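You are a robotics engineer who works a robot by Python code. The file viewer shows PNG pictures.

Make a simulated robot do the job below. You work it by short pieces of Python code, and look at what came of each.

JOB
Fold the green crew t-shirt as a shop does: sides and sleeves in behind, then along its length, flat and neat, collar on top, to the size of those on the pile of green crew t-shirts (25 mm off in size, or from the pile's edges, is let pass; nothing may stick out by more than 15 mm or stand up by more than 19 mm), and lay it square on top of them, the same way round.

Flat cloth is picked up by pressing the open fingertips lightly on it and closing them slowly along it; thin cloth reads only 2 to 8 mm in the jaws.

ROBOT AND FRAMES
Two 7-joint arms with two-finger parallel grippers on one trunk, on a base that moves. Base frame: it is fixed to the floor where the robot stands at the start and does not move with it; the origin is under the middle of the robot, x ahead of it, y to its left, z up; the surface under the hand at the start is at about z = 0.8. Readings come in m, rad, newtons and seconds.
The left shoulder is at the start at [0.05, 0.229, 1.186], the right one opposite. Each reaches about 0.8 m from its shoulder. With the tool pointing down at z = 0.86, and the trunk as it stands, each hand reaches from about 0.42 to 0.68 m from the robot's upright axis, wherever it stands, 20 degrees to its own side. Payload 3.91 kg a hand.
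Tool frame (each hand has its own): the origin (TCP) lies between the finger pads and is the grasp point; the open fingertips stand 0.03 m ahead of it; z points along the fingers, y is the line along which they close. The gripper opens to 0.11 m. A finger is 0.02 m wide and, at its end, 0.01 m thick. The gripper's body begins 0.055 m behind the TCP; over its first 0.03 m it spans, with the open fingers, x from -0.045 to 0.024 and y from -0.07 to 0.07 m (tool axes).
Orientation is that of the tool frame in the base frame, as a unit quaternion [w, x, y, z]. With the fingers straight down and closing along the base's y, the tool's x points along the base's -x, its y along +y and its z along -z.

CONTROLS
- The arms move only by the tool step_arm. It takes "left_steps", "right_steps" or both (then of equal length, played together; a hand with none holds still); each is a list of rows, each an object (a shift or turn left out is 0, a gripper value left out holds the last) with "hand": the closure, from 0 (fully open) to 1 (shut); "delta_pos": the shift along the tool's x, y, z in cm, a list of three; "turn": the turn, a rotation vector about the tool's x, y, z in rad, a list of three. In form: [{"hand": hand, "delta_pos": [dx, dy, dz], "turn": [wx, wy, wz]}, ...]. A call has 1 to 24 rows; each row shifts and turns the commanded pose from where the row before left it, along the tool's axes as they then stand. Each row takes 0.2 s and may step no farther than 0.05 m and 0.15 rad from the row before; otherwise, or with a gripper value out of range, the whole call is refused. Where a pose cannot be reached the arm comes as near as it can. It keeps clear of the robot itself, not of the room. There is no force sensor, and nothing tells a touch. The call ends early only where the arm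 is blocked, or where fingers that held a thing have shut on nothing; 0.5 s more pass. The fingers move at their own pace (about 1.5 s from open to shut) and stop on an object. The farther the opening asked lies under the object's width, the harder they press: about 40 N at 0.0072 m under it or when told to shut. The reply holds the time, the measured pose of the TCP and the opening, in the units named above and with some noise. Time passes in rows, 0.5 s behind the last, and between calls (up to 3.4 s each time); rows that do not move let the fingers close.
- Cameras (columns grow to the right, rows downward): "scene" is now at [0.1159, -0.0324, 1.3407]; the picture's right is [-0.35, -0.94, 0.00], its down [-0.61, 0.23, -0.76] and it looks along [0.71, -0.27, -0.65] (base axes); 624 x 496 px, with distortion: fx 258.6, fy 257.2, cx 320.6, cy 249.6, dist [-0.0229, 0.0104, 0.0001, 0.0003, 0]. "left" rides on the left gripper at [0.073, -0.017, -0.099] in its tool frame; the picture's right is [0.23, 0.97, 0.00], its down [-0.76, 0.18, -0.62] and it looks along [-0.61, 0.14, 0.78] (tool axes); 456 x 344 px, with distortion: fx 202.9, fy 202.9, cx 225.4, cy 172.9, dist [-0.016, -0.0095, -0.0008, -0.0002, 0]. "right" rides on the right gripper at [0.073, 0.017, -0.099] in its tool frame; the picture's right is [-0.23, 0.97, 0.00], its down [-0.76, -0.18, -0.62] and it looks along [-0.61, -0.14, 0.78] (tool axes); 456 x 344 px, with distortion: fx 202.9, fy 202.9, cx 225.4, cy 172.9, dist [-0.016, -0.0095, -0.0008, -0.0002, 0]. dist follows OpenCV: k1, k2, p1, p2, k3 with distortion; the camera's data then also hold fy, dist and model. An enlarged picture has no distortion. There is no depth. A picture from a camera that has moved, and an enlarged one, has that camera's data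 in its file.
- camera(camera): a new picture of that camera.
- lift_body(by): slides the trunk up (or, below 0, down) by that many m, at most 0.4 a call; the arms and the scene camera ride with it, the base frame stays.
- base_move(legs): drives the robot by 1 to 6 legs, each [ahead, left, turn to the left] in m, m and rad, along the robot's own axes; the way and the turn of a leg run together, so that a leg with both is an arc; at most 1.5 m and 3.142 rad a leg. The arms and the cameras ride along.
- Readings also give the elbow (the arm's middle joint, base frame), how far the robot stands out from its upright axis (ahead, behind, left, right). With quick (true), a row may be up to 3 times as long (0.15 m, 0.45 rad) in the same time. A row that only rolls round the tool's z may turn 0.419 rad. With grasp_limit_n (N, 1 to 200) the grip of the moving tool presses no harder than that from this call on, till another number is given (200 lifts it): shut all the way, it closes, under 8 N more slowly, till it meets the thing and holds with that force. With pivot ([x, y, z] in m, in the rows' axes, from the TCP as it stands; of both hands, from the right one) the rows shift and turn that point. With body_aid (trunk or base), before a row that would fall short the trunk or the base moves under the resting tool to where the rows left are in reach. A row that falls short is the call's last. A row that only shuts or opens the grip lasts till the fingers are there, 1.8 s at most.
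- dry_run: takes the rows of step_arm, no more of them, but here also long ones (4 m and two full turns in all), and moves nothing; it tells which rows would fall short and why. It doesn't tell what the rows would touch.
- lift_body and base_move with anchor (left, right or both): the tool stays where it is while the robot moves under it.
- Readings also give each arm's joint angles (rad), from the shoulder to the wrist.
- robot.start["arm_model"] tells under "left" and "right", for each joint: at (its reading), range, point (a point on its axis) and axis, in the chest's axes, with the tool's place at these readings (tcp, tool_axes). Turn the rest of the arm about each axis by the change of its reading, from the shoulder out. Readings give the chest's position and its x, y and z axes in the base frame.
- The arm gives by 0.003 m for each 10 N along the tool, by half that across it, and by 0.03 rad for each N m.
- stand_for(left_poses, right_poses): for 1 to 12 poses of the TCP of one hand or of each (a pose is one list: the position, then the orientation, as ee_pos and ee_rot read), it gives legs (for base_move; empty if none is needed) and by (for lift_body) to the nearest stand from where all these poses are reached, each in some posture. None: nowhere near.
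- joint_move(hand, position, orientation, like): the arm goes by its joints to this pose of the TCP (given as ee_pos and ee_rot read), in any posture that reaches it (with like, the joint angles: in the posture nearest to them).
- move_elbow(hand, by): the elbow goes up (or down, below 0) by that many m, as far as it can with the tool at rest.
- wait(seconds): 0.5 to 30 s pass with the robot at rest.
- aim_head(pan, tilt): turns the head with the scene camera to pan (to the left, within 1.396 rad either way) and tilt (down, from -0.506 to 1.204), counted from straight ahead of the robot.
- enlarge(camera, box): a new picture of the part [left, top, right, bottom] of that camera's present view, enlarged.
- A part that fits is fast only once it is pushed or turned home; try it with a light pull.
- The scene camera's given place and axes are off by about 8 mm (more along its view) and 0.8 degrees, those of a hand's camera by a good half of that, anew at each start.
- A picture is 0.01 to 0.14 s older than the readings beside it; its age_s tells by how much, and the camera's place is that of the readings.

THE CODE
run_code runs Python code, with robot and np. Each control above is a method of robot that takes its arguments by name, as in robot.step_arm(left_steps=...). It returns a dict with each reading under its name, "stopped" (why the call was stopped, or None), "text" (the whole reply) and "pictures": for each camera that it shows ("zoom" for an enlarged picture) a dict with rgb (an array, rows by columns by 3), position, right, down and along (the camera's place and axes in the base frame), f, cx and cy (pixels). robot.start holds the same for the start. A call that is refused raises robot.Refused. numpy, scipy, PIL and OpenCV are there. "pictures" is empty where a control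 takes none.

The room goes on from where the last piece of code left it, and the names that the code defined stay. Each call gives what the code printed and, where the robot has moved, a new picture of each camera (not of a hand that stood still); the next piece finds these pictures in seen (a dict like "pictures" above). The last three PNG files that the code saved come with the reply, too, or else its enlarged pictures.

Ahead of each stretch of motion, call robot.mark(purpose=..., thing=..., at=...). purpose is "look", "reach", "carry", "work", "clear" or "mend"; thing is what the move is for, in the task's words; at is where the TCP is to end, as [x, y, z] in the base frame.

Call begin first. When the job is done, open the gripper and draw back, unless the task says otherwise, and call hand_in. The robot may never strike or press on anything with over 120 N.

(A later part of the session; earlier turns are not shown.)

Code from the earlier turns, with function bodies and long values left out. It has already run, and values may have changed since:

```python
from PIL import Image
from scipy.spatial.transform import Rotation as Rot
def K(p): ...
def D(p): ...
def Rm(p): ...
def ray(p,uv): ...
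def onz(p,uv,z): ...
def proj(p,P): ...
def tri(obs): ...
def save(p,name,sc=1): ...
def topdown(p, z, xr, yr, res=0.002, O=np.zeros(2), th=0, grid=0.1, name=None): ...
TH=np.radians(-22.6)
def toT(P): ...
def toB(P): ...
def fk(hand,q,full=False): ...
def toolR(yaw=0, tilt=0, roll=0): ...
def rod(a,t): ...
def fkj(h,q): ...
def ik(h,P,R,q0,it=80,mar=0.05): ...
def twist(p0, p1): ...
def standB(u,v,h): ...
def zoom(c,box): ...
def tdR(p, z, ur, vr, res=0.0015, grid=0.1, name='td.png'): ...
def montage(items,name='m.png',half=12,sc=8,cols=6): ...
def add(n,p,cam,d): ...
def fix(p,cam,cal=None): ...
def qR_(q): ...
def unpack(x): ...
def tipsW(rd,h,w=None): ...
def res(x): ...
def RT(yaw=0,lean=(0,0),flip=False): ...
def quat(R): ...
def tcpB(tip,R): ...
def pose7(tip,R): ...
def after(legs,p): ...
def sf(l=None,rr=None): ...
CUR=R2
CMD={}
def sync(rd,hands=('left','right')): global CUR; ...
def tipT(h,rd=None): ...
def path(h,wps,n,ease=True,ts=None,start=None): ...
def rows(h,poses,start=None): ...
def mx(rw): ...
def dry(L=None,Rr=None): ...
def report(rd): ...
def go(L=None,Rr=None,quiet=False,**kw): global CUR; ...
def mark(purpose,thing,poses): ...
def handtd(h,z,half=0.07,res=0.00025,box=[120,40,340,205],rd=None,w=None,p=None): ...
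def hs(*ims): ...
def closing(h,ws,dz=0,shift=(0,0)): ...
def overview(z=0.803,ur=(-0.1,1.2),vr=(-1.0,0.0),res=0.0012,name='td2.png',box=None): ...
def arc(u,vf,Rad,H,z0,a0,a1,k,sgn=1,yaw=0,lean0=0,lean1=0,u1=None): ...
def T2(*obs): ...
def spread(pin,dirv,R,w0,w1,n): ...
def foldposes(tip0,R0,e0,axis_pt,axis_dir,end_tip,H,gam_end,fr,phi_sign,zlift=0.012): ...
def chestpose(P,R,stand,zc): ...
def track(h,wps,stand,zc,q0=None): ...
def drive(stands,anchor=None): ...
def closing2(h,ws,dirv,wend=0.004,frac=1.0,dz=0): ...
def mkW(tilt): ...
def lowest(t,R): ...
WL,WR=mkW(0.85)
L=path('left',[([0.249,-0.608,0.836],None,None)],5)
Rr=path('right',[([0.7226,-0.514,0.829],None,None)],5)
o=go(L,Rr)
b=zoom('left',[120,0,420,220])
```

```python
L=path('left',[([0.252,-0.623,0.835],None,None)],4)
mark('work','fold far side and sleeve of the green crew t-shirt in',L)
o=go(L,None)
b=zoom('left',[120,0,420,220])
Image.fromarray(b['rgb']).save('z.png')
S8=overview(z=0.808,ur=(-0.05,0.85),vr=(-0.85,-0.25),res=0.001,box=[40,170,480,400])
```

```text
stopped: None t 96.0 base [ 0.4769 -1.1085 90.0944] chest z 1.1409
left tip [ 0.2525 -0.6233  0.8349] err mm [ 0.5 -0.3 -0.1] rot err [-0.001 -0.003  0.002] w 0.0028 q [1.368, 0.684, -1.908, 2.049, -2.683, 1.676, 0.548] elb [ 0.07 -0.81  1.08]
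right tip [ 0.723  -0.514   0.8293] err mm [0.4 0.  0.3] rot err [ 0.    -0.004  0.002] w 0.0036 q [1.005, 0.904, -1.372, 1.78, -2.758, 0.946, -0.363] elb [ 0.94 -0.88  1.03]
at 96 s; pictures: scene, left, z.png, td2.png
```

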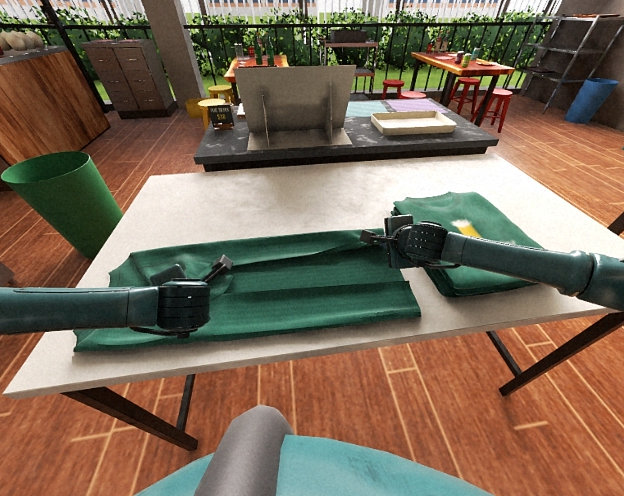

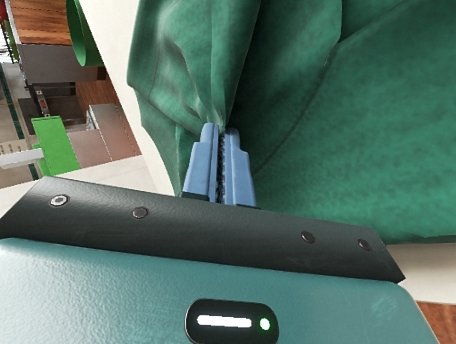

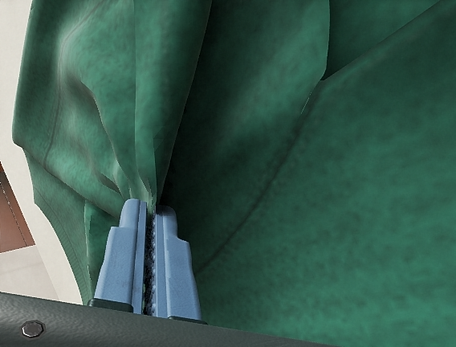

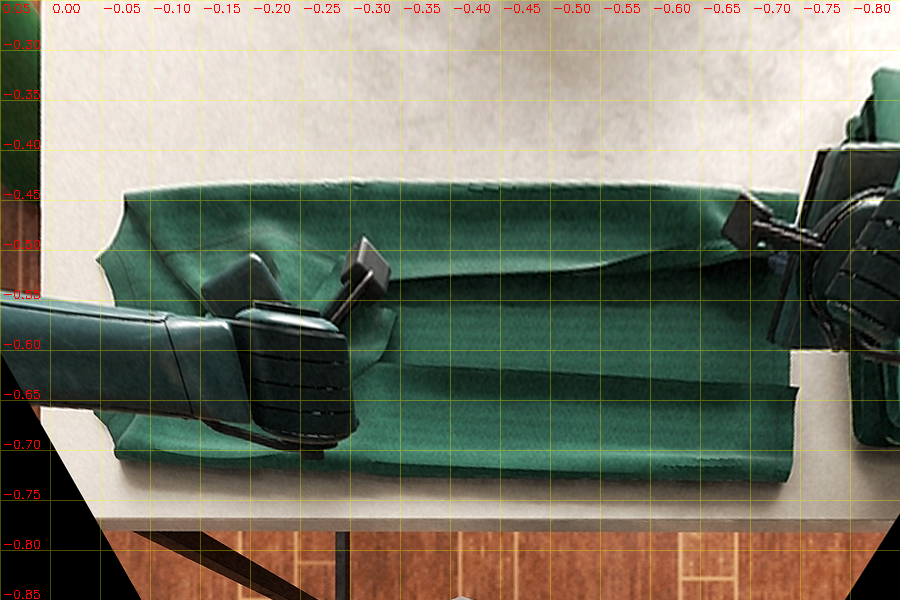

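```python
def release(h,w,back,final,Rf,wf,n1=3,n2=3,n3=9,up=0.004):
    t=tipT(h);z=Rot.from_euler('z',-TH).apply(CMD[h][1][:,2])
    P_=path(h,[(t+[0,0,up],None,w)],n1,ease=False)
    t2=t+[0,0,up]-z*back
    P_+=path(h,[(t2,None,None),(final,Rf,wf)],n2+n3,start=P_[-1])
    return P_
L=release('left',0.024,0.04,[0.20,-0.70,0.93],RT(np.pi/2+0.2,(0,0.2)),0.03)
Rr=release('right',0.024,0.04,[0.72,-0.60,0.93],RT(-np.pi/2,(0,0.2)),0.03)
o=dry(L,Rr)
if 'every row' in o['text']:
    mark('clear','far side of the green crew t-shirt',L)
    o=go(L,Rr)
    S9=overview(z=0.808,ur=(-0.05,0.85),vr=(-0.85,-0.25),res=0.001,box=[40,170,480,400])
    a=zoom('scene',[60,215,260,370]);b=zoom('scene',[240,200,440,355])
    Image.fromarray(hs(a['rgb'],b['rgb'])).save('z.png')
```

```text
{'left_steps': (np.float64(1.66), np.float64(0.111)), 'right_steps': (np.float64(1.4), np.float64(0.1))}
every row is in reach
stopped: None t 101.6 base [ 0.4769 -1.1085 90.0944] chest z 1.141
left tip [ 0.2004 -0.6994  0.9303] err mm [0.4 0.6 0.3] rot err [0.005 0.001 0.001] w 0.0297 q [1.735, 1.204, -1.74, 2.18, -1.702, 1.41, -0.382] elb [-0.04 -0.93  1.16]
right tip [ 0.72   -0.6002  0.9306] err mm [-0.  -0.2  0.6] rot err [ 0.002  0.001 -0.004] w 0.0297 q [1.342, 0.883, -1.253, 1.778, -1.833, 1.606, -0.728] elb [ 0.93 -0.85  1.1 ]
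at 102 s; pictures: scene, right, left, td2.png, z.png
```

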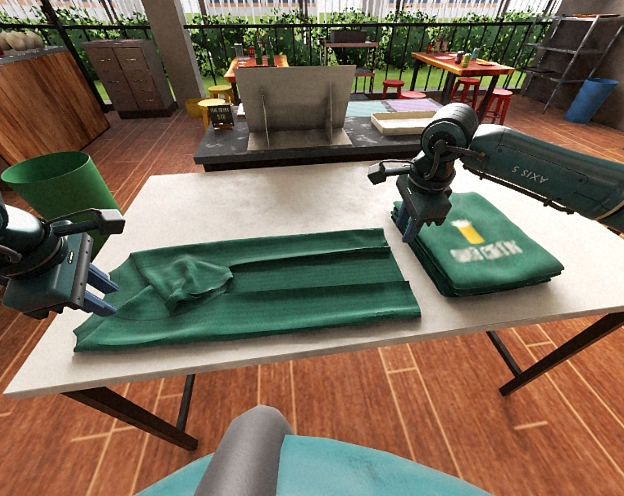

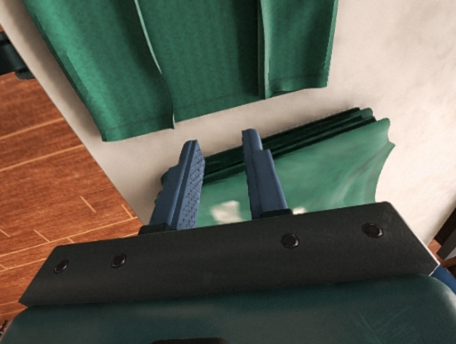

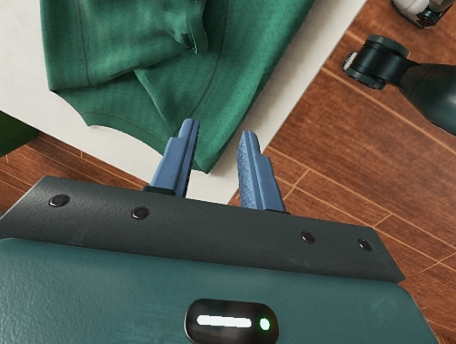

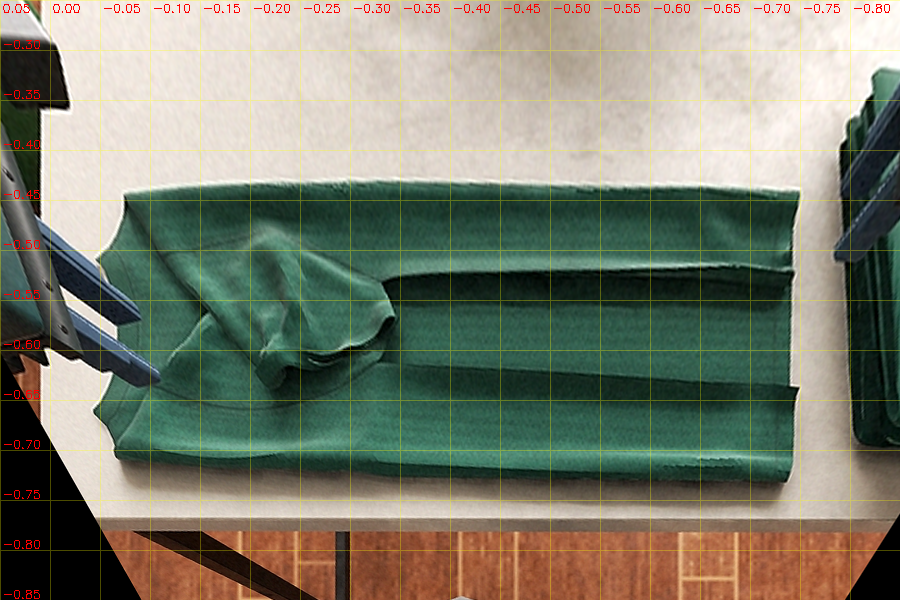

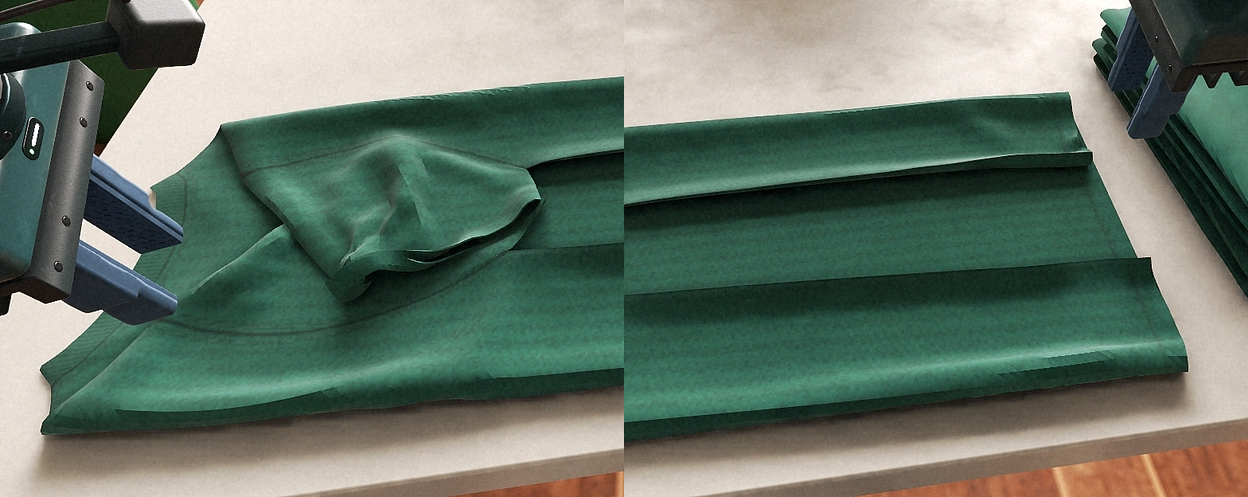

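```python
Zs9=zoom('scene',[120,235,250,335]);Zl9=zoom('left',[30,0,270,180]);Zr9=zoom('right',[80,0,360,180]);Zs9b=zoom('scene',[330,215,440,330])
Image.fromarray(hs(Zs9['rgb'],Zs9b['rgb'])).save('z.png')
Image.fromarray(hs(Zl9['rgb'],Zr9['rgb'])).resize((1368,520)).save('z2.png')
print(Zl9['rgb'].shape,Zr9['rgb'].shape)
```

```text
(347, 456, 3) (347, 456, 3)
at 102 s; pictures: z.png, z2.png
```

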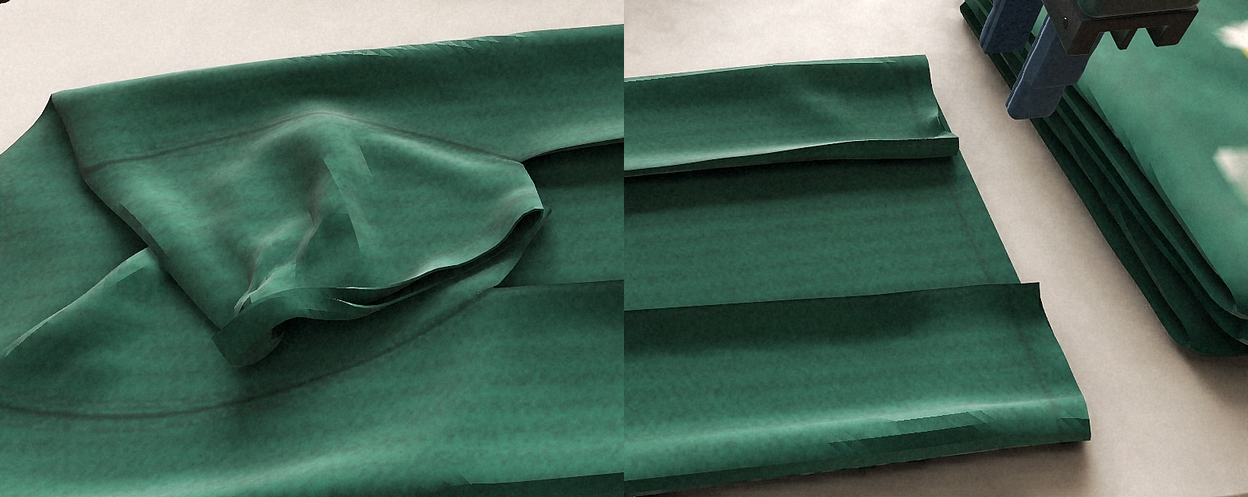

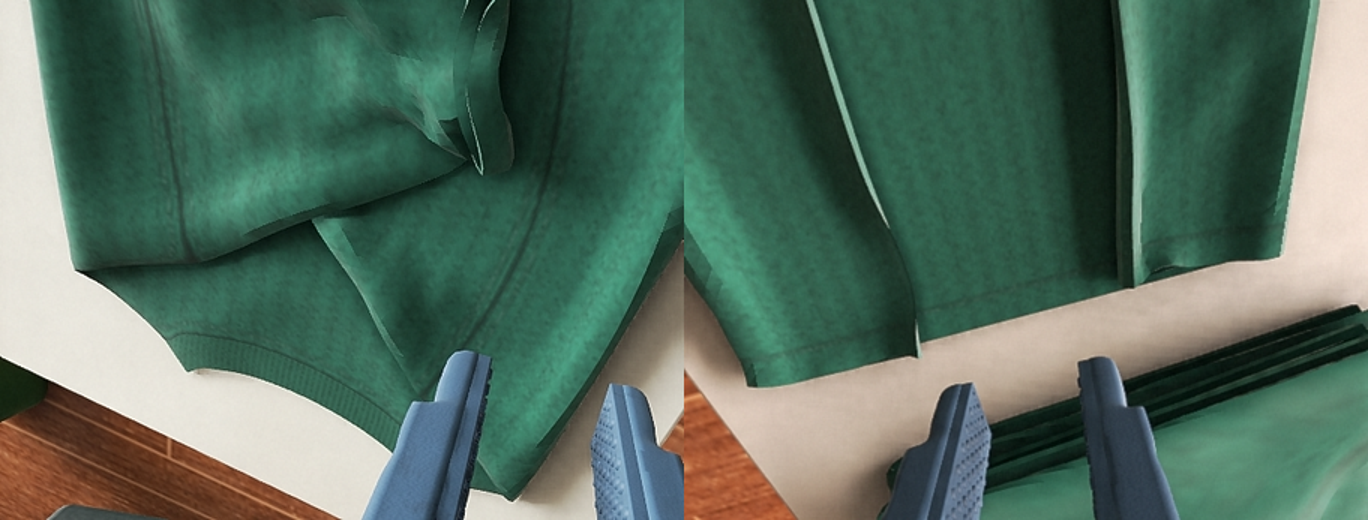

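```python
for n,a,b in [('far sh corner',(52,94),(76,270)),('seam',(83,168),(195,262)),('tip',(213,337),(482,175)),('cuff',(335,298),(465,10))]:
    print(n,T2((Zs9,'scene',a),(Zl9,'left',(b[0]/1.5,b[1]/1.5))))
for n,a,b in [('near edge',(1039,283),(918,358)),('far edge',(958,138),(1133,287)),('far crease',(926,55),(1280,257)),('near crease',(1090,440),(750,386))]:
    print(n,T2((Zs9b,'scene',(a[0]-624,a[1])),(Zr9,'right',((b[0]-684)/1.5,b[1]/1.5))))
print(toT(onz(fix(Zl9,'left'),np.array([[76,270],[190,371],[513,500]])/1.5,0.803)))
print(toT(onz(fix(Zs9,'scene'),[[318,113],[320,220],[355,220],[250,300],[400,290],[540,210],[525,162]],0.82)))
```

```text
far sh corner (array([ 0.1123, -0.4909,  0.8497]), array([0.0017, 0.0017]))
seam (array([ 0.1394, -0.5388,  0.8427]), array([0.0012, 0.0012]))
tip (array([ 0.2252, -0.6436,  0.839 ]), array([0.0019, 0.0019]))
cuff (array([ 0.2656, -0.619 ,  0.8266]), array([0.003, 0.003]))
near edge (array([ 0.7414, -0.6466,  0.8199]), array([0.0013, 0.0013]))
far edge (array([ 0.7396, -0.5282,  0.8137]), array([0.0018, 0.0018]))
far crease (array([ 0.7488, -0.4422,  0.8076]), array([0.002, 0.002]))
near crease (array([ 0.7336, -0.7342,  0.8114]), array([0.0008, 0.0008]))
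[[ 0.0795 -0.443   0.803 ]
 [ 0.0513 -0.5085  0.803 ]
 [ 0.0718 -0.7087  0.803 ]]
[[ 0.2272 -0.494   0.82  ]
 [ 0.2441 -0.5685  0.82  ]
 [ 0.2606 -0.571   0.82  ]
 [ 0.2231 -0.6121  0.82  ]
 [ 0.2891 -0.6164  0.82  ]
 [ 0.3476 -0.5777  0.82  ]
 [ 0.3372 -0.5448  0.82  ]]
at 102 s; pictures: none, as the robot has not moved
```

```python
import time
RLm=RT(np.pi/2,(0,-0.04));pinL=np.array([0.236,-0.512,0.8042])
L=path('left',[([0.232,-0.535,0.875],RLm,0.012),(pinL+[0.0,-0.006,0.025],None,None),(pinL+[0,-0.006,0],None,None)],11)
L+=spread(pinL,[0,-1],RLm,0.012,0.11,13)
dry(L,None)
mark('work','smooth the sleeve of the green crew t-shirt',L)
o=go(L,None)
a=zoom('left',[60,0,400,220])
```

```text
{'left_steps': (np.float64(2.98), np.float64(0.052))}
every row is in reach
stopped: None t 106.7 base [ 0.4769 -1.1085 90.0944] chest z 1.1409
left tip [ 0.2366 -0.5657  0.8077] err mm [0.6 1.2 1.3] rot err [ 0.009 -0.004  0.002] w 0.11 q [1.475, 0.639, -1.787, 1.283, -1.55, 1.314, -0.923] elb [ 0.08 -0.8   1.11]
right tip [ 0.7199 -0.6002  0.9304] err mm [-0.1 -0.2  0.4] rot err [ 0.002  0.001 -0.002] w 0.0297 q [1.365, 0.887, -1.283, 1.778, -1.822, 1.59, -0.723] elb [ 0.93 -0.85  1.1 ]
at 107 s; pictures: scene, left, 153_zoom.png
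```

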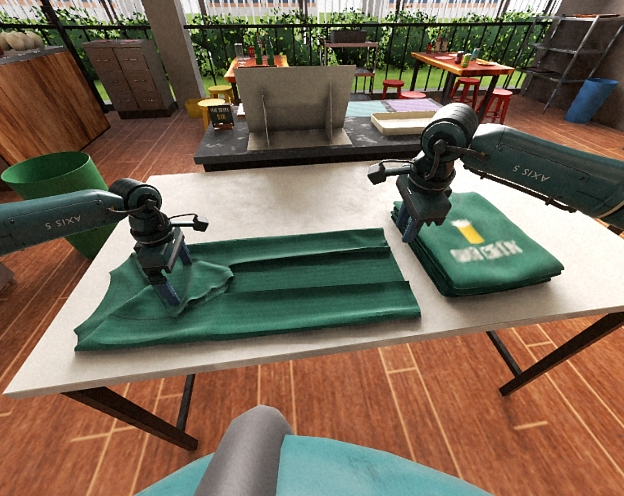

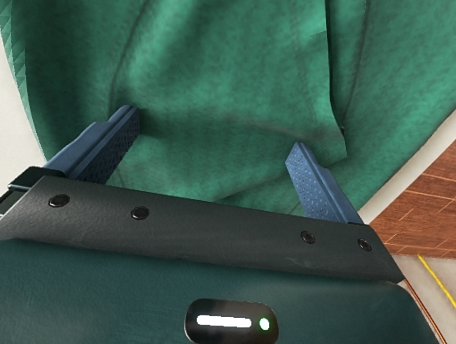

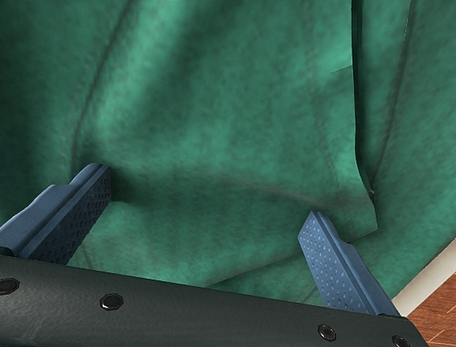

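```python
Zleg=zoom('scene',[140,360,230,460])
import itertools
t0=time.time();found=[]
rng=np.random.default_rng(0)
for i in range(40):
    u=rng.uniform(-0.05,0.45);v=rng.uniform(-0.45,-0.15)
    yaw=rng.choice([0,np.pi]);P7=[pose7([u,v,0.81],RT(yaw))]
    kw={'left_poses':P7} if i%2 else {'right_poses':P7}
    o=robot.stand_for(**kw)
    if o['legs']: found.append(after(o['legs'],CUR['robot x, y, heading']))
    if time.time()-t0>100:break
leg=np.array([0.035,-0.72])
for f in sorted({tuple(np.round(f,3)) for f in found}):
    d=leg-np.array(f[:2]);a=np.radians(f[2])
    print(np.array(f),'leg in robot frame',np.round([np.cos(a)*d[0]+np.sin(a)*d[1],-np.sin(a)*d[0]+np.cos(a)*d[1]],2))
print(time.time()-t0)
```

```text
[-0.349 -0.81  90.094] leg in robot frame [ 0.09 -0.38]
[-0.349 -0.735 30.106] leg in robot frame [ 0.34 -0.18]
[-0.349 -0.66  30.106] leg in robot frame [ 0.3  -0.24]
[-0.349 -0.66  90.094] leg in robot frame [-0.06 -0.38]
[-0.349 -0.585 90.094] leg in robot frame [-0.14 -0.38]
[-0.349 -0.51  90.094] leg in robot frame [-0.21 -0.38]
[-0.349 -0.435  0.083] leg in robot frame [ 0.38 -0.29]
[-0.349 -0.435 60.071] leg in robot frame [-0.06 -0.47]
[  0.177  -1.034 150.083] leg in robot frame [ 0.28 -0.2 ]
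[  0.327  -1.034 150.083] leg in robot frame [ 0.41 -0.13]
[ 0.327 -0.959  0.083] leg in robot frame [-0.29  0.24]
[ 0.327 -0.959 60.071] leg in robot frame [0.06 0.37]
[ 0.327 -0.959 90.094] leg in robot frame [0.24 0.29]
[  0.327  -0.959 105.106] leg in robot frame [0.31 0.22]
[  0.327  -0.959 120.117] leg in robot frame [0.35 0.13]
[  0.327  -0.959 180.106] leg in robot frame [ 0.29 -0.24]
[ 0.402 -0.959  0.083] leg in robot frame [-0.37  0.24]
[ 0.402 -0.959 60.071] leg in robot frame [0.02 0.44]
[ 0.402 -0.959 90.094] leg in robot frame [0.24 0.37]
[  0.402  -0.959 105.106] leg in robot frame [0.33 0.29]
[  0.402  -0.959 180.106] leg in robot frame [ 0.37 -0.24]
[ 0.477 -0.959 60.071] leg in robot frame [-0.01  0.5 ]
[ 0.477 -0.959 75.083] leg in robot frame [0.12 0.49]
[  0.477  -0.959 180.106] leg in robot frame [ 0.44 -0.24]
[ 0.552 -0.958 60.071] leg in robot frame [-0.05  0.57]
13.085396766662598
at 107 s; pictures: scene, 155_zoom.png
```

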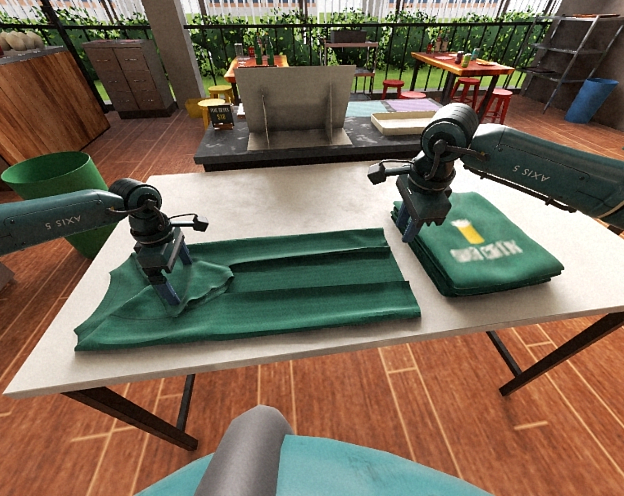

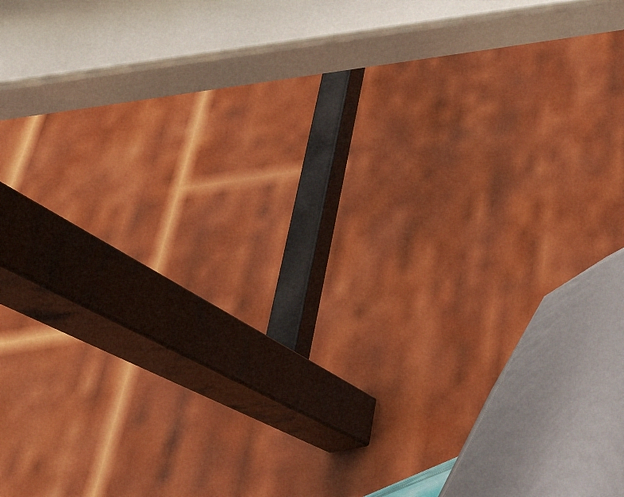

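```python
print(toT(onz(fix(Zleg,'scene'),[[376,400],[369,446],[330,452]],0)))
def segd(a,b,c,d):
    t=np.linspace(0,1,6)[:,None];return np.linalg.norm((a+(b-a)*t)[:,None]-(c+(d-c)*t)[None],axis=2).min()
def caps(h,q):
    P,R,J,pt=fkj(h,q)
    return [(pt[1],pt[3],0.06),(pt[3],pt[5],0.05),(pt[5],P-R[:,2]*0.09,0.05),(P-R[:,2]*0.075-R[:,1]*0.05,P-R[:,2]*0.075+R[:,1]*0.05,0.035)]
def clear(ql,qr):
    A=caps('left',ql);B=caps('right',qr)
    d=min(segd(a[0],a[1],b[0],b[1])-a[2]-b[2] for a in A for b in B)
    ch=(np.array([0.03,0,0.15]),np.array([0.03,0,-0.3]))
    d2=min(segd(a[0],a[1],*ch)-a[2]-0.15 for a in A[1:]+B[1:])
    return min(d,d2)
QN={'left':np.array([1.4,0.7,-1.6,1.5,-1.7,1.4,0.5]),'right':np.array([1.3,0.7,-1.4,1.5,-1.8,1.5,0.5])}
def evalstand(WL,WR,stand,zc,ql=None,qr=None):
    out=[]
    for h,W,q0 in (('left',WL,ql),('right',WR,qr)):
        if q0 is None:
            q0=QN[h].copy();best=None
            for q7 in (0.5,2.0,-1.5):
                q0[6]=q7;P,Rc=chestpose(tcpB(W[0][0],W[0][1]),W[0][1],stand,zc);q,e,_=ik(h,P,Rc,q0,it=40)
                if best is None or e<best[1]-1e-4: best=(q,e)
                if e<1e-3:break
            q0=best[0]
        out.append(track(h,W,stand,zc,q0))
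    a,b=out
    return max(a[0].max(),b[0].max()),min(clear(x,y) for x,y in zip(a[1],b[1])),a[1],b[1]
def hemW(phis,tilt=0.85):
    WL=[];WR=[]
    for ph in np.radians(phis):
        f=ph/np.pi;u=0.413+0.298*np.cos(ph);z=0.805+0.035*f+0.27*np.sin(ph)
        WL.append(([u,-0.478+0.011*f,z],RT(np.pi,(tilt*f,0)),None));WR.append(([u,-0.70+0.011*f,z],RT(0,(tilt*f,0)),None))
    return WL,WR
t0=time.time()
for nm,phis,us,vs in [('A',[0,45,90],[0.3,0.38,0.46],[-0.97,-1.03,-1.09]),('B',[90,135,180],[-0.2,-0.1,0.0,0.1],[-1.03,-1.09])]:
    WL,WR=hemW(phis)
    for u,v,hd in itertools.product(us,vs,[30,45,60]):
        if np.hypot(u-0.035,v+0.72)<0.365: continue
        e,c,ql,qr=evalstand(WL,WR,(u,v,hd),1.186)
        if e<0.004: print(nm,u,v,hd,round(e*1000,1),round(c,3),'q2r',qr[:,1].round(2),'q4',ql[:,3].round(2),qr[:,3].round(2),'q7',ql[:,6].round(1),qr[:,6].round(1))
print(time.time()-t0)
```

```text
[[ 0.0316 -0.7123  0.    ]
 [ 0.0317 -0.7427  0.    ]
 [ 0.0015 -0.742   0.    ]]
code7:32: RuntimeWarning: divide by zero encountered in scalar divide
  dq*=min(1,0.3/np.abs(dq).max());q=np.clip(q+dq,lo,hi)
2.4797375202178955
at 107 s; pictures: none, as the robot has not moved
```

```python
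def show(WL,WR,stand,zc):
    e,c,ql,qr=evalstand(WL,WR,stand,zc)
    el=[np.linalg.norm(fkj('left',q)[0]-chestpose(tcpB(w[0],w[1]),w[1],stand,zc)[0]) for q,w in zip(ql,WL)]
    er=[np.linalg.norm(fkj('right',q)[0]-chestpose(tcpB(w[0],w[1]),w[1],stand,zc)[0]) for q,w in zip(qr,WR)]
    print(stand,round(e,3),round(c,3),np.round(el,3),np.round(er,3));print(ql.round(2));print(qr.round(2))
WL,WR=hemW([0,45,90]);show(WL,WR,(0.38,-1.03,45),1.186)
WL,WR=hemW([90,135,180]);show(WL,WR,(-0.1,-1.09,45),1.186)
```

```text
(0.38, -1.03, 45) 0.09 0.047 [0. 0. 0.] [0.    0.    0.084]
[[ 1.29  0.12 -1.55  0.5  -1.69  1.32  1.17]
 [ 1.54  0.75 -1.42  1.45 -1.59  1.49  1.48]
 [ 1.59  1.51 -1.24  1.92 -1.3   1.5   1.24]]
[[ 1.24  0.19 -1.63  1.35 -1.86  1.39 -2.73]
 [ 1.58 -0.02 -1.48  1.57 -1.71  1.82 -2.37]
 [ 1.84 -0.35 -1.36  1.58 -1.5   1.96 -2.02]]
(-0.1, -1.09, 45) 0.197 0.082 [0.078 0.    0.   ] [0.    0.076 0.096]
[[ 1.69  0.05 -1.47  0.38 -1.45  1.25  1.11]
 [ 1.52  0.78 -1.44  1.25 -1.42  1.05  1.2 ]
 [ 0.98  1.01 -1.34  1.34 -1.13  0.54  0.66]]
[[ 1.56 -0.04 -1.02  0.79 -2.44  1.89  2.95]
 [ 1.31 -0.35 -0.98  0.9  -2.81  1.96  2.95]
 [ 1.04 -0.35 -1.27  0.96 -2.81  1.85  2.95]]
at 107 s; pictures: none, as the robot has not moved
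```

```python
import warnings;warnings.filterwarnings('ignore')
def pair(us,zs_,leans,vl=-0.478,vr=-0.70):
    return ([([u,vl,z],RT(np.pi,(l,0)),None) for u,z,l in zip(us,zs_,leans)],[([u,vr,z],RT(np.pi,(l,0)),None) for u,z,l in zip(us,zs_,leans)])
for zc in [1.15,1.2]:
 for hd in [50,60,70]:
  for v in [-1.06,-1.09]:
    okA=[];okB=[]
    for du in np.arange(0.0,0.36,0.05):
        WL,WR=pair([0.71,0.70,0.65],[0.805,0.9,1.0],[0,0.1,0.3]);e,c,_,_=evalstand(WL,WR,(0.71-du,v,hd),zc)
        if e<0.003 and c>0: okA.append(float(round(du,2)))
        WL,WR=pair([0.18,0.125,0.11],[1.0,0.9,0.84],[0.3,0.6,0.8],-0.467,-0.689);e,c,_,_=evalstand(WL,WR,(0.11-du,v,hd),zc)
        if e<0.003 and c>0: okB.append(float(round(du,2)))
    print(zc,hd,v,okA,okB)
```

```text
1.15 50 -1.06 [0.2, 0.25, 0.3] [0.25, 0.3]
1.15 50 -1.09 [0.2, 0.25] [0.25]
1.15 60 -1.06 [0.15, 0.2, 0.25] [0.2, 0.25]
1.15 60 -1.09 [0.15, 0.2] [0.2]
1.15 70 -1.06 [0.05, 0.1, 0.15] [0.15]
1.15 70 -1.09 [0.1, 0.15] [0.15]
1.2 50 -1.06 [0.2, 0.25] [0.25, 0.3]
1.2 50 -1.09 [0.2, 0.25] []
1.2 60 -1.06 [0.15, 0.2] [0.2, 0.25]
1.2 60 -1.09 [0.15, 0.2] [0.2]
1.2 70 -1.06 [0.05, 0.1, 0.15] [0.15]
1.2 70 -1.09 [0.1] [0.15]
at 107 s; pictures: none, as the robot has not moved
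```

```python
tl=tipT('left')
L=path('left',[(tl+[0,0,0.035],None,None),([0.24,-0.53,0.95],RT(np.pi*0.8),0.04)],12)
RRi=RT(-np.pi/2)
Rr=path('right',[([0.50,-0.582,0.88],RRi,0.086),([0.445,-0.58,0.83],None,None),([0.455,-0.58,0.8095],None,None)],12)
dry(L,Rr)
mark('work','smooth the flap edges of the green crew t-shirt',Rr)
o=go(L,Rr)
Image.fromarray(handtd('right',0.81,half=0.1,res=0.0004,box=[60,0,400,220])).save('td.png')
```

```text
{'left_steps': (np.float64(1.59), np.float64(0.131)), 'right_steps': (np.float64(3.36), np.float64(0.03))}
every row is in reach
stopped: None t 109.5 base [ 0.4769 -1.1085 90.0944] chest z 1.1429
left tip [ 0.2398 -0.5301  0.9505] err mm [-0.2 -0.1  0.5] rot err [-0.    -0.    -0.001] w 0.0398 q [1.705, 0.588, -1.721, 1.18, -1.438, 1.543, -0.044] elb [ 0.09 -0.79  1.18]
right tip [ 0.4553 -0.5797  0.809 ] err mm [ 0.3  0.3 -0.5] rot err [-0.002  0.002 -0.   ] w 0.0862 q [1.272, 0.03, -1.452, 1.021, -1.881, 1.506, -0.586] elb [ 0.69 -0.76  1.05]
at 110 s; pictures: scene, right, left, td.png
```

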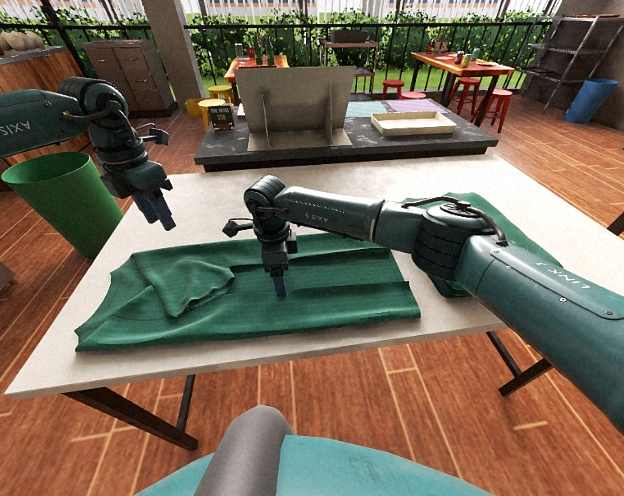

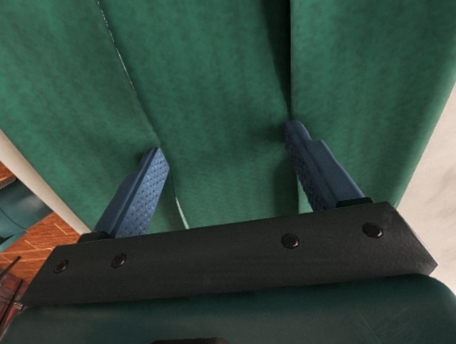

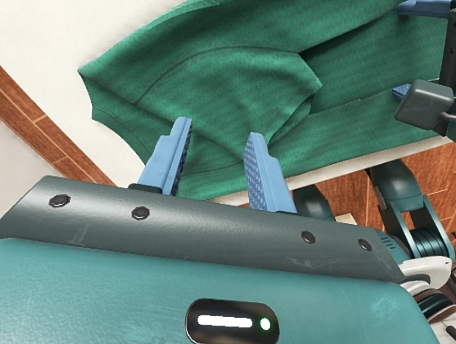

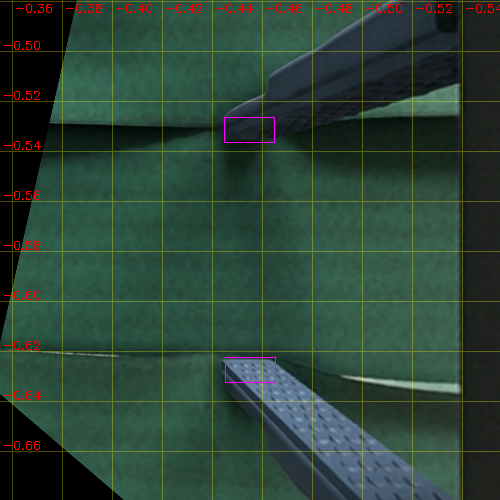

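```python
Rr=path('right',[([0.48,-0.580,0.8088],None,0.094),([0.745,-0.589,0.8088],None,0.109)],18,ease=False)
Rr+=path('right',[([0.75,-0.589,0.83],None,None),([0.73,-0.62,0.90],RT(-np.pi/2-0.5),0.08)],6,start=Rr[-1])
dry(None,Rr)
mark('work','smooth the flap edges of the green crew t-shirt',Rr)
o=go(None,Rr)
S10=overview(z=0.808,ur=(-0.05,0.85),vr=(-0.85,-0.25),res=0.001,box=[40,170,480,400])
a=zoom('scene',[60,215,260,370]);b=zoom('scene',[240,200,440,355])
Image.fromarray(hs(a['rgb'],b['rgb'])).save('z.png')
```

```text
{'right_steps': (np.float64(2.11), np.float64(0.133))}
every row is in reach
stopped: None t 115.0 base [ 0.4769 -1.1085 90.0944] chest z 1.1429
left tip [ 0.24   -0.5303  0.95  ] err mm [ 0.  -0.3  0. ] rot err [-0.    -0.     0.001] w 0.0398 q [1.705, 0.588, -1.723, 1.182, -1.438, 1.543, -0.047] elb [ 0.09 -0.79  1.18]
right tip [ 0.7301 -0.6197  0.8998] err mm [ 0.1  0.3 -0.2] rot err [-0.     0.004 -0.001] w 0.0795 q [1.333, 0.86, -1.316, 1.665, -1.717, 1.653, -0.293] elb [ 0.93 -0.85  1.1 ]
at 115 s; pictures: scene, right, td2.png, z.png
```

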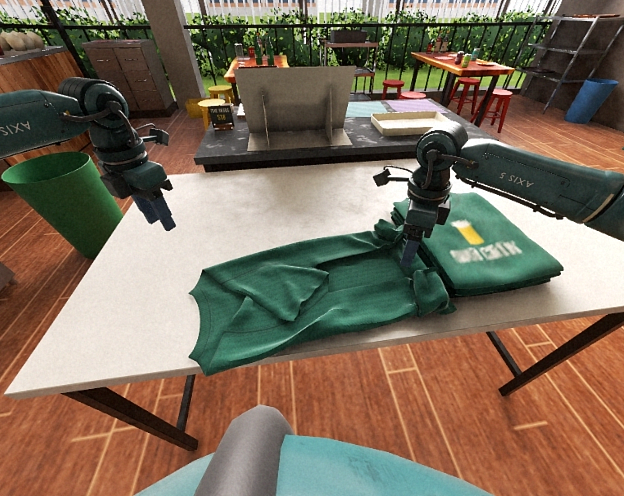

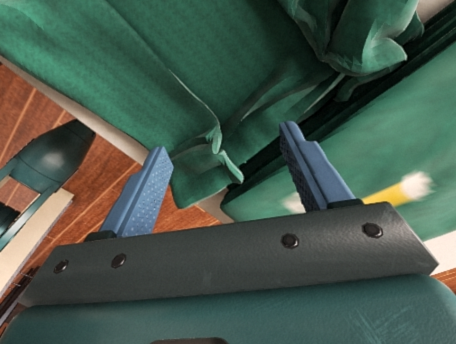

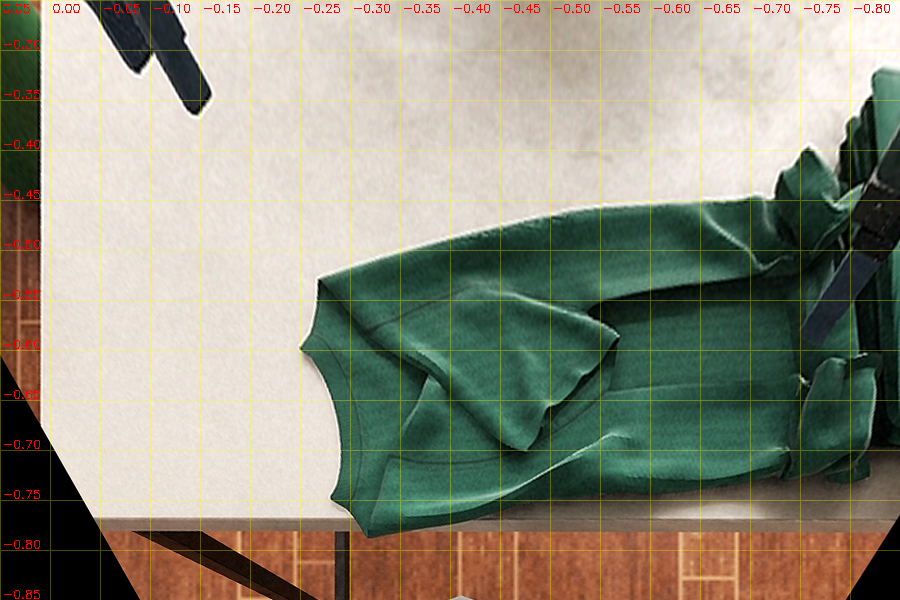

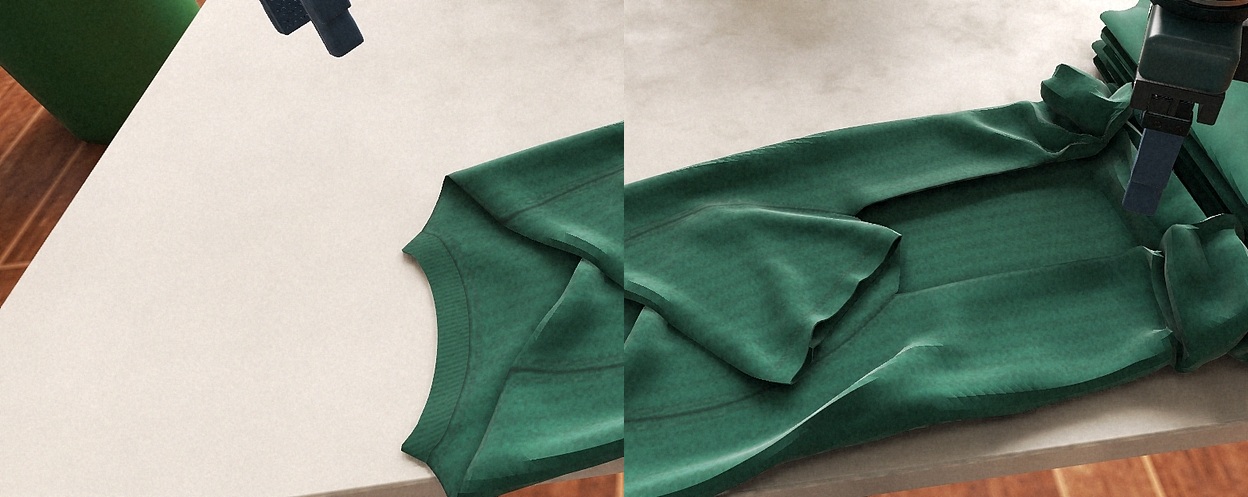

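```python
Za=zoom('scene',[350,200,480,330]);Zb=zoom('right',[130,0,440,230]);Zc=zoom('scene',[380,175,580,320])
tdR(fix(Zc,'scene'),0.845,(0.73,1.17),(-0.76,-0.28),res=0.0009,grid=0.05,name='td.png')
Image.fromarray(Za['rgb']).resize((936,745),Image.LANCZOS).save('a.png');Image.fromarray(Zb['rgb']).resize((912,694),Image.LANCZOS).save('b.png')
```

```text
at 115 s; pictures: td.png, a.png, b.png
```

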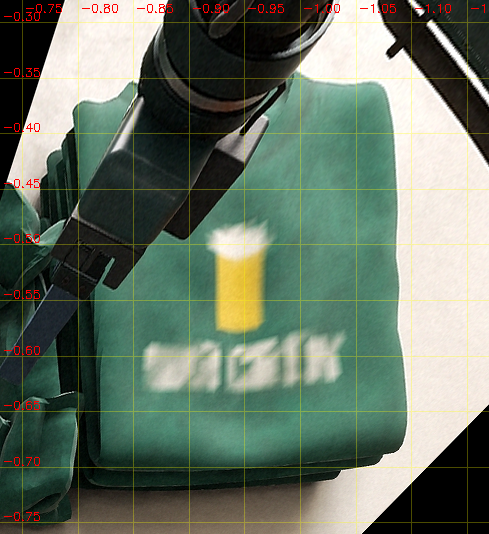

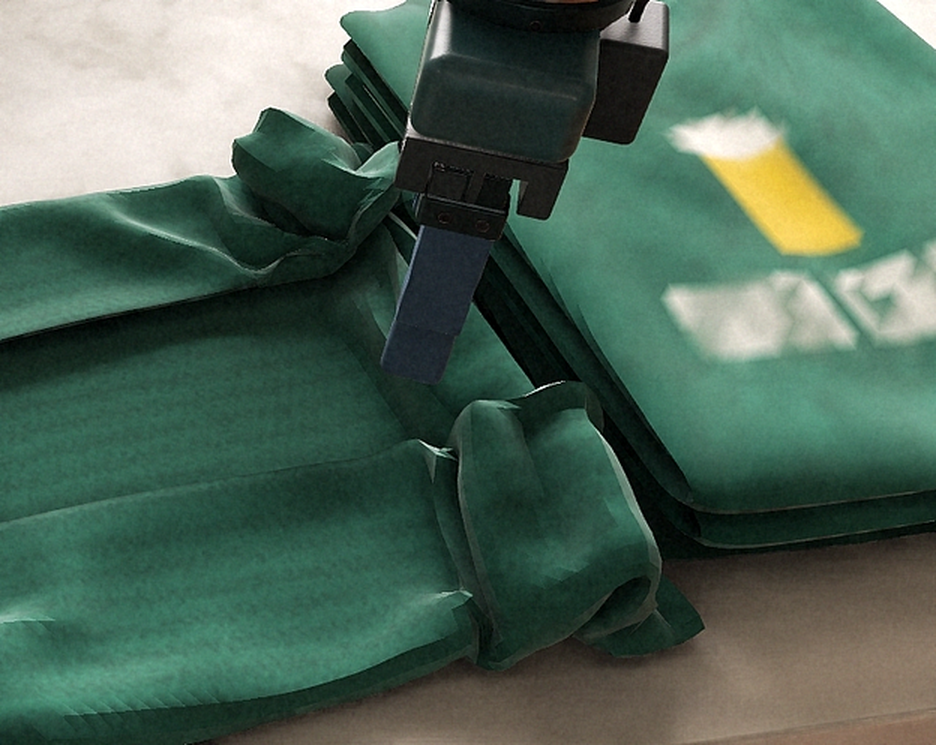

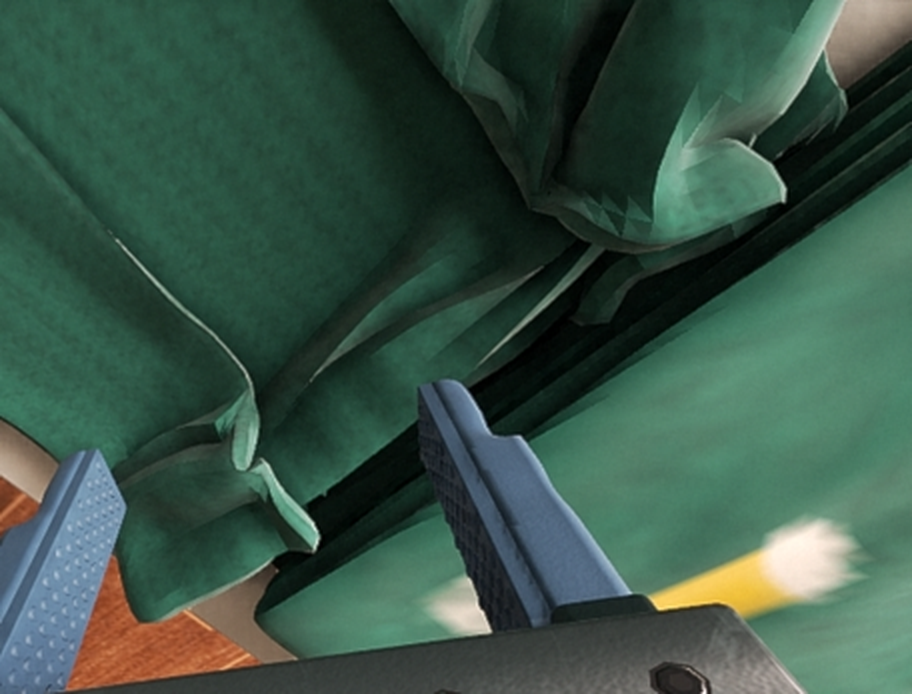

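```python
R1=RT(np.pi/2+0.19)
L=path('left',[([0.33,-0.645,0.86],R1,0.108),([0.338,-0.656,0.82],None,None),([0.338,-0.656,0.802],None,None)],11)
dry(L,None)
mark('mend','bunched green crew t-shirt',L)
o=go(L,None)
L=path('left',[([0.228,-0.615,0.802],RT(np.pi/2+0.08),None)],12)
mark('mend','bunched green crew t-shirt',L)
o=go(L,None)
S11=overview(z=0.808,ur=(-0.05,0.85),vr=(-0.85,-0.25),res=0.001,box=[40,170,480,400])
Za=zoom('scene',[330,200,480,330]);Image.fromarray(Za['rgb']).resize((936,745),Image.LANCZOS).save('a.png')
Zb=zoom('right',[60,0,440,230]);Image.fromarray(Zb['rgb']).resize((912,694),Image.LANCZOS).save('b.png')
```

```text
{'left_steps': (np.float64(2.67), np.float64(0.119))}
every row is in reach
stopped: None t 117.6 base [ 0.4768 -1.1086 90.0944] chest z 1.1422
left tip [ 0.3385 -0.6566  0.803 ] err mm [ 0.5 -0.6  1. ] rot err [-0.    -0.002 -0.   ] w 0.1078 q [1.504, 0.597, -1.866, 1.714, -1.677, 1.253, -0.237] elb [ 0.09 -0.79  1.12]
right tip [ 0.7301 -0.6199  0.9001] err mm [0.1 0.1 0.1] rot err [-0.     0.004 -0.003] w 0.0795 q [1.335, 0.859, -1.316, 1.665, -1.716, 1.656, -0.295] elb [ 0.93 -0.85  1.1 ]
stopped: None t 120.4 base [ 0.4769 -1.1085 90.0944] chest z 1.142
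left tip [ 0.23   -0.6156  0.8029] err mm [ 2.  -0.6  0.9] rot err [-0.002  0.     0.001] w 0.1078 q [1.501, 0.789, -1.85, 1.573, -1.621, 1.244, -0.691] elb [ 0.04 -0.83  1.12]
right tip [ 0.7302 -0.62    0.9   ] err mm [0.2 0.  0. ] rot err [-0.     0.004 -0.003] w 0.0795 q [1.335, 0.859, -1.314, 1.665, -1.716, 1.656, -0.295] elb [ 0.93 -0.85  1.1 ]
at 121 s; pictures: scene, left, td2.png, a.png, b.png
```

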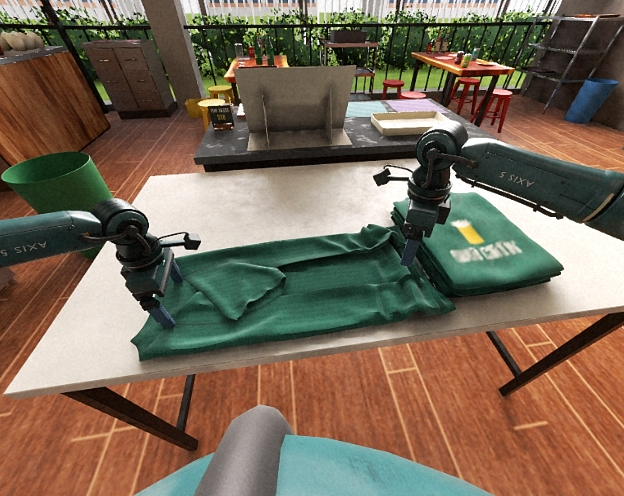

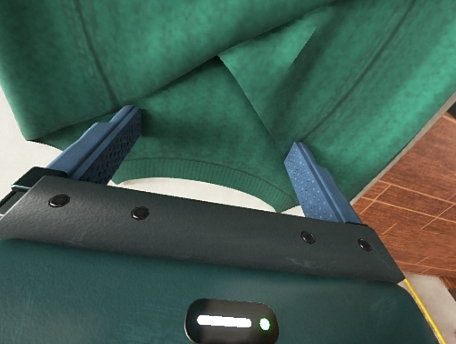

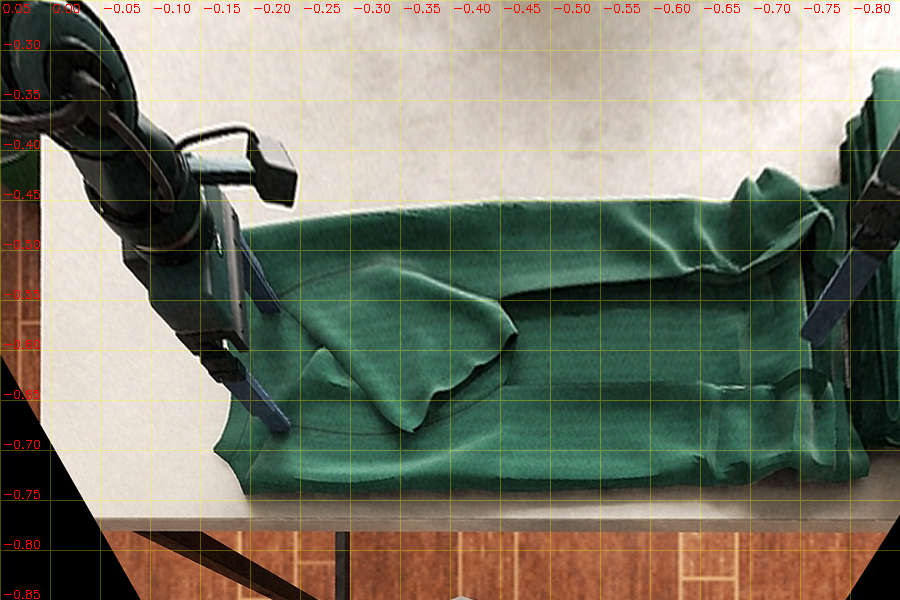

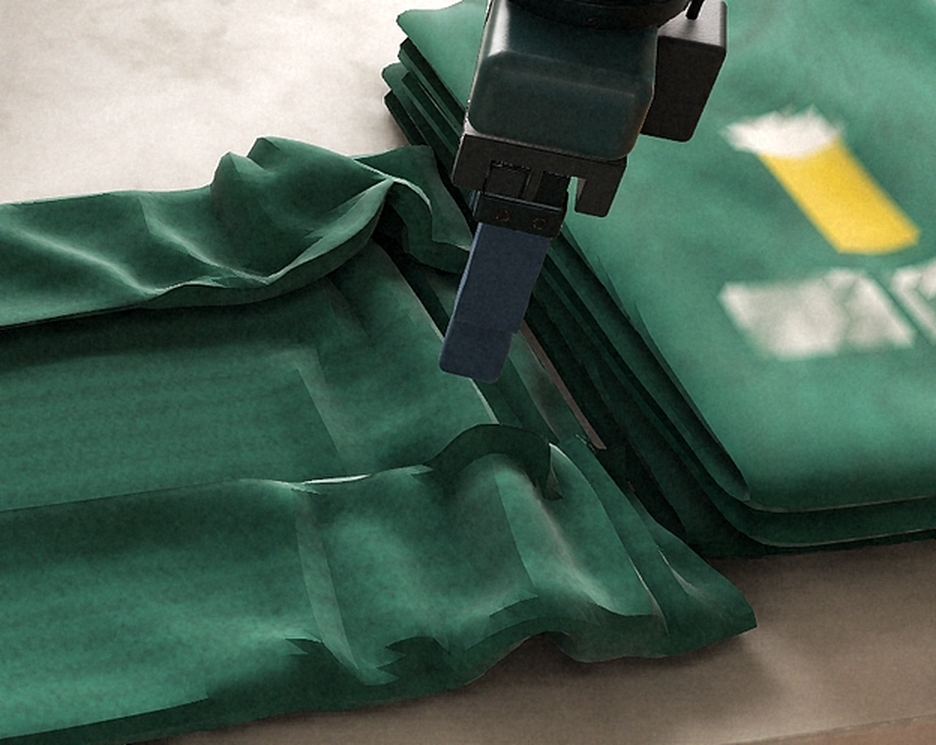

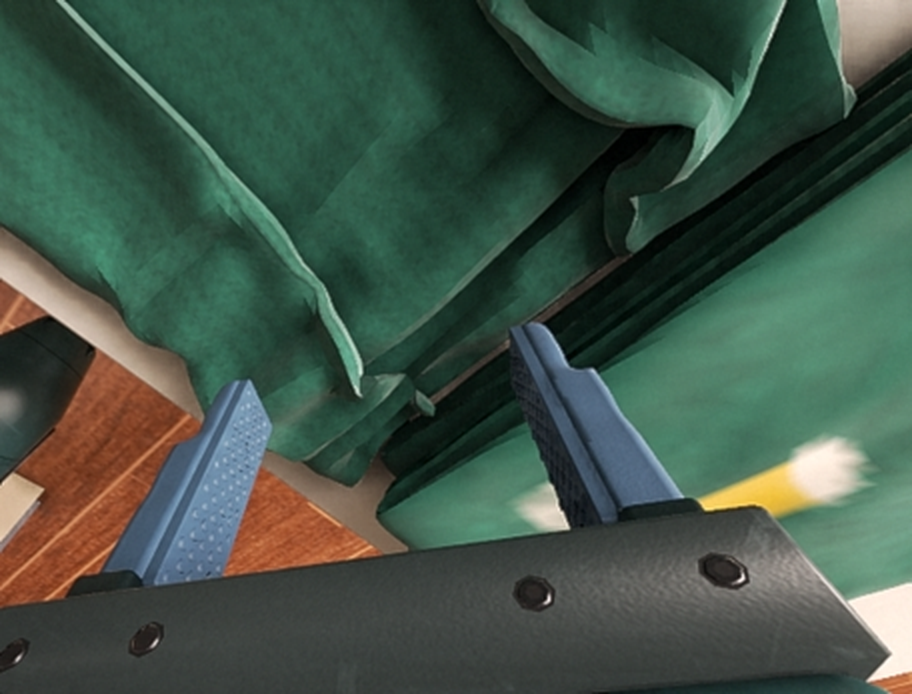

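```python
L=path('left',[([0.148,-0.585,0.802],RT(np.pi/2+0.0),None)],10)
mark('mend','bunched green crew t-shirt',L)
o=go(L,None)
S11=overview(z=0.808,ur=(-0.05,0.85),vr=(-0.85,-0.25),res=0.001,box=[40,170,480,400])
Za=zoom('scene',[310,200,460,330]);Image.fromarray(Za['rgb']).resize((936,745),Image.LANCZOS).save('a.png')
Zb=zoom('right',[60,0,440,230]);Image.fromarray(Zb['rgb']).resize((912,694),Image.LANCZOS).save('b.png')
```

```text
stopped: None t 122.9 base [ 0.4769 -1.1085 90.0944] chest z 1.1408
left tip [ 0.1486 -0.5853  0.8029] err mm [ 0.6 -0.3  0.9] rot err [-0.006  0.001 -0.006] w 0.1078 q [1.508, 0.852, -1.859, 1.363, -1.538, 1.237, -1.052] elb [ 0.03 -0.84  1.12]
right tip [ 0.7303 -0.6198  0.8999] err mm [ 0.3  0.2 -0.1] rot err [-0.     0.004 -0.003] w 0.0795 q [1.337, 0.859, -1.314, 1.665, -1.714, 1.658, -0.295] elb [ 0.93 -0.85  1.1 ]
at 124 s; pictures: scene, left, td2.png, a.png, b.png
```

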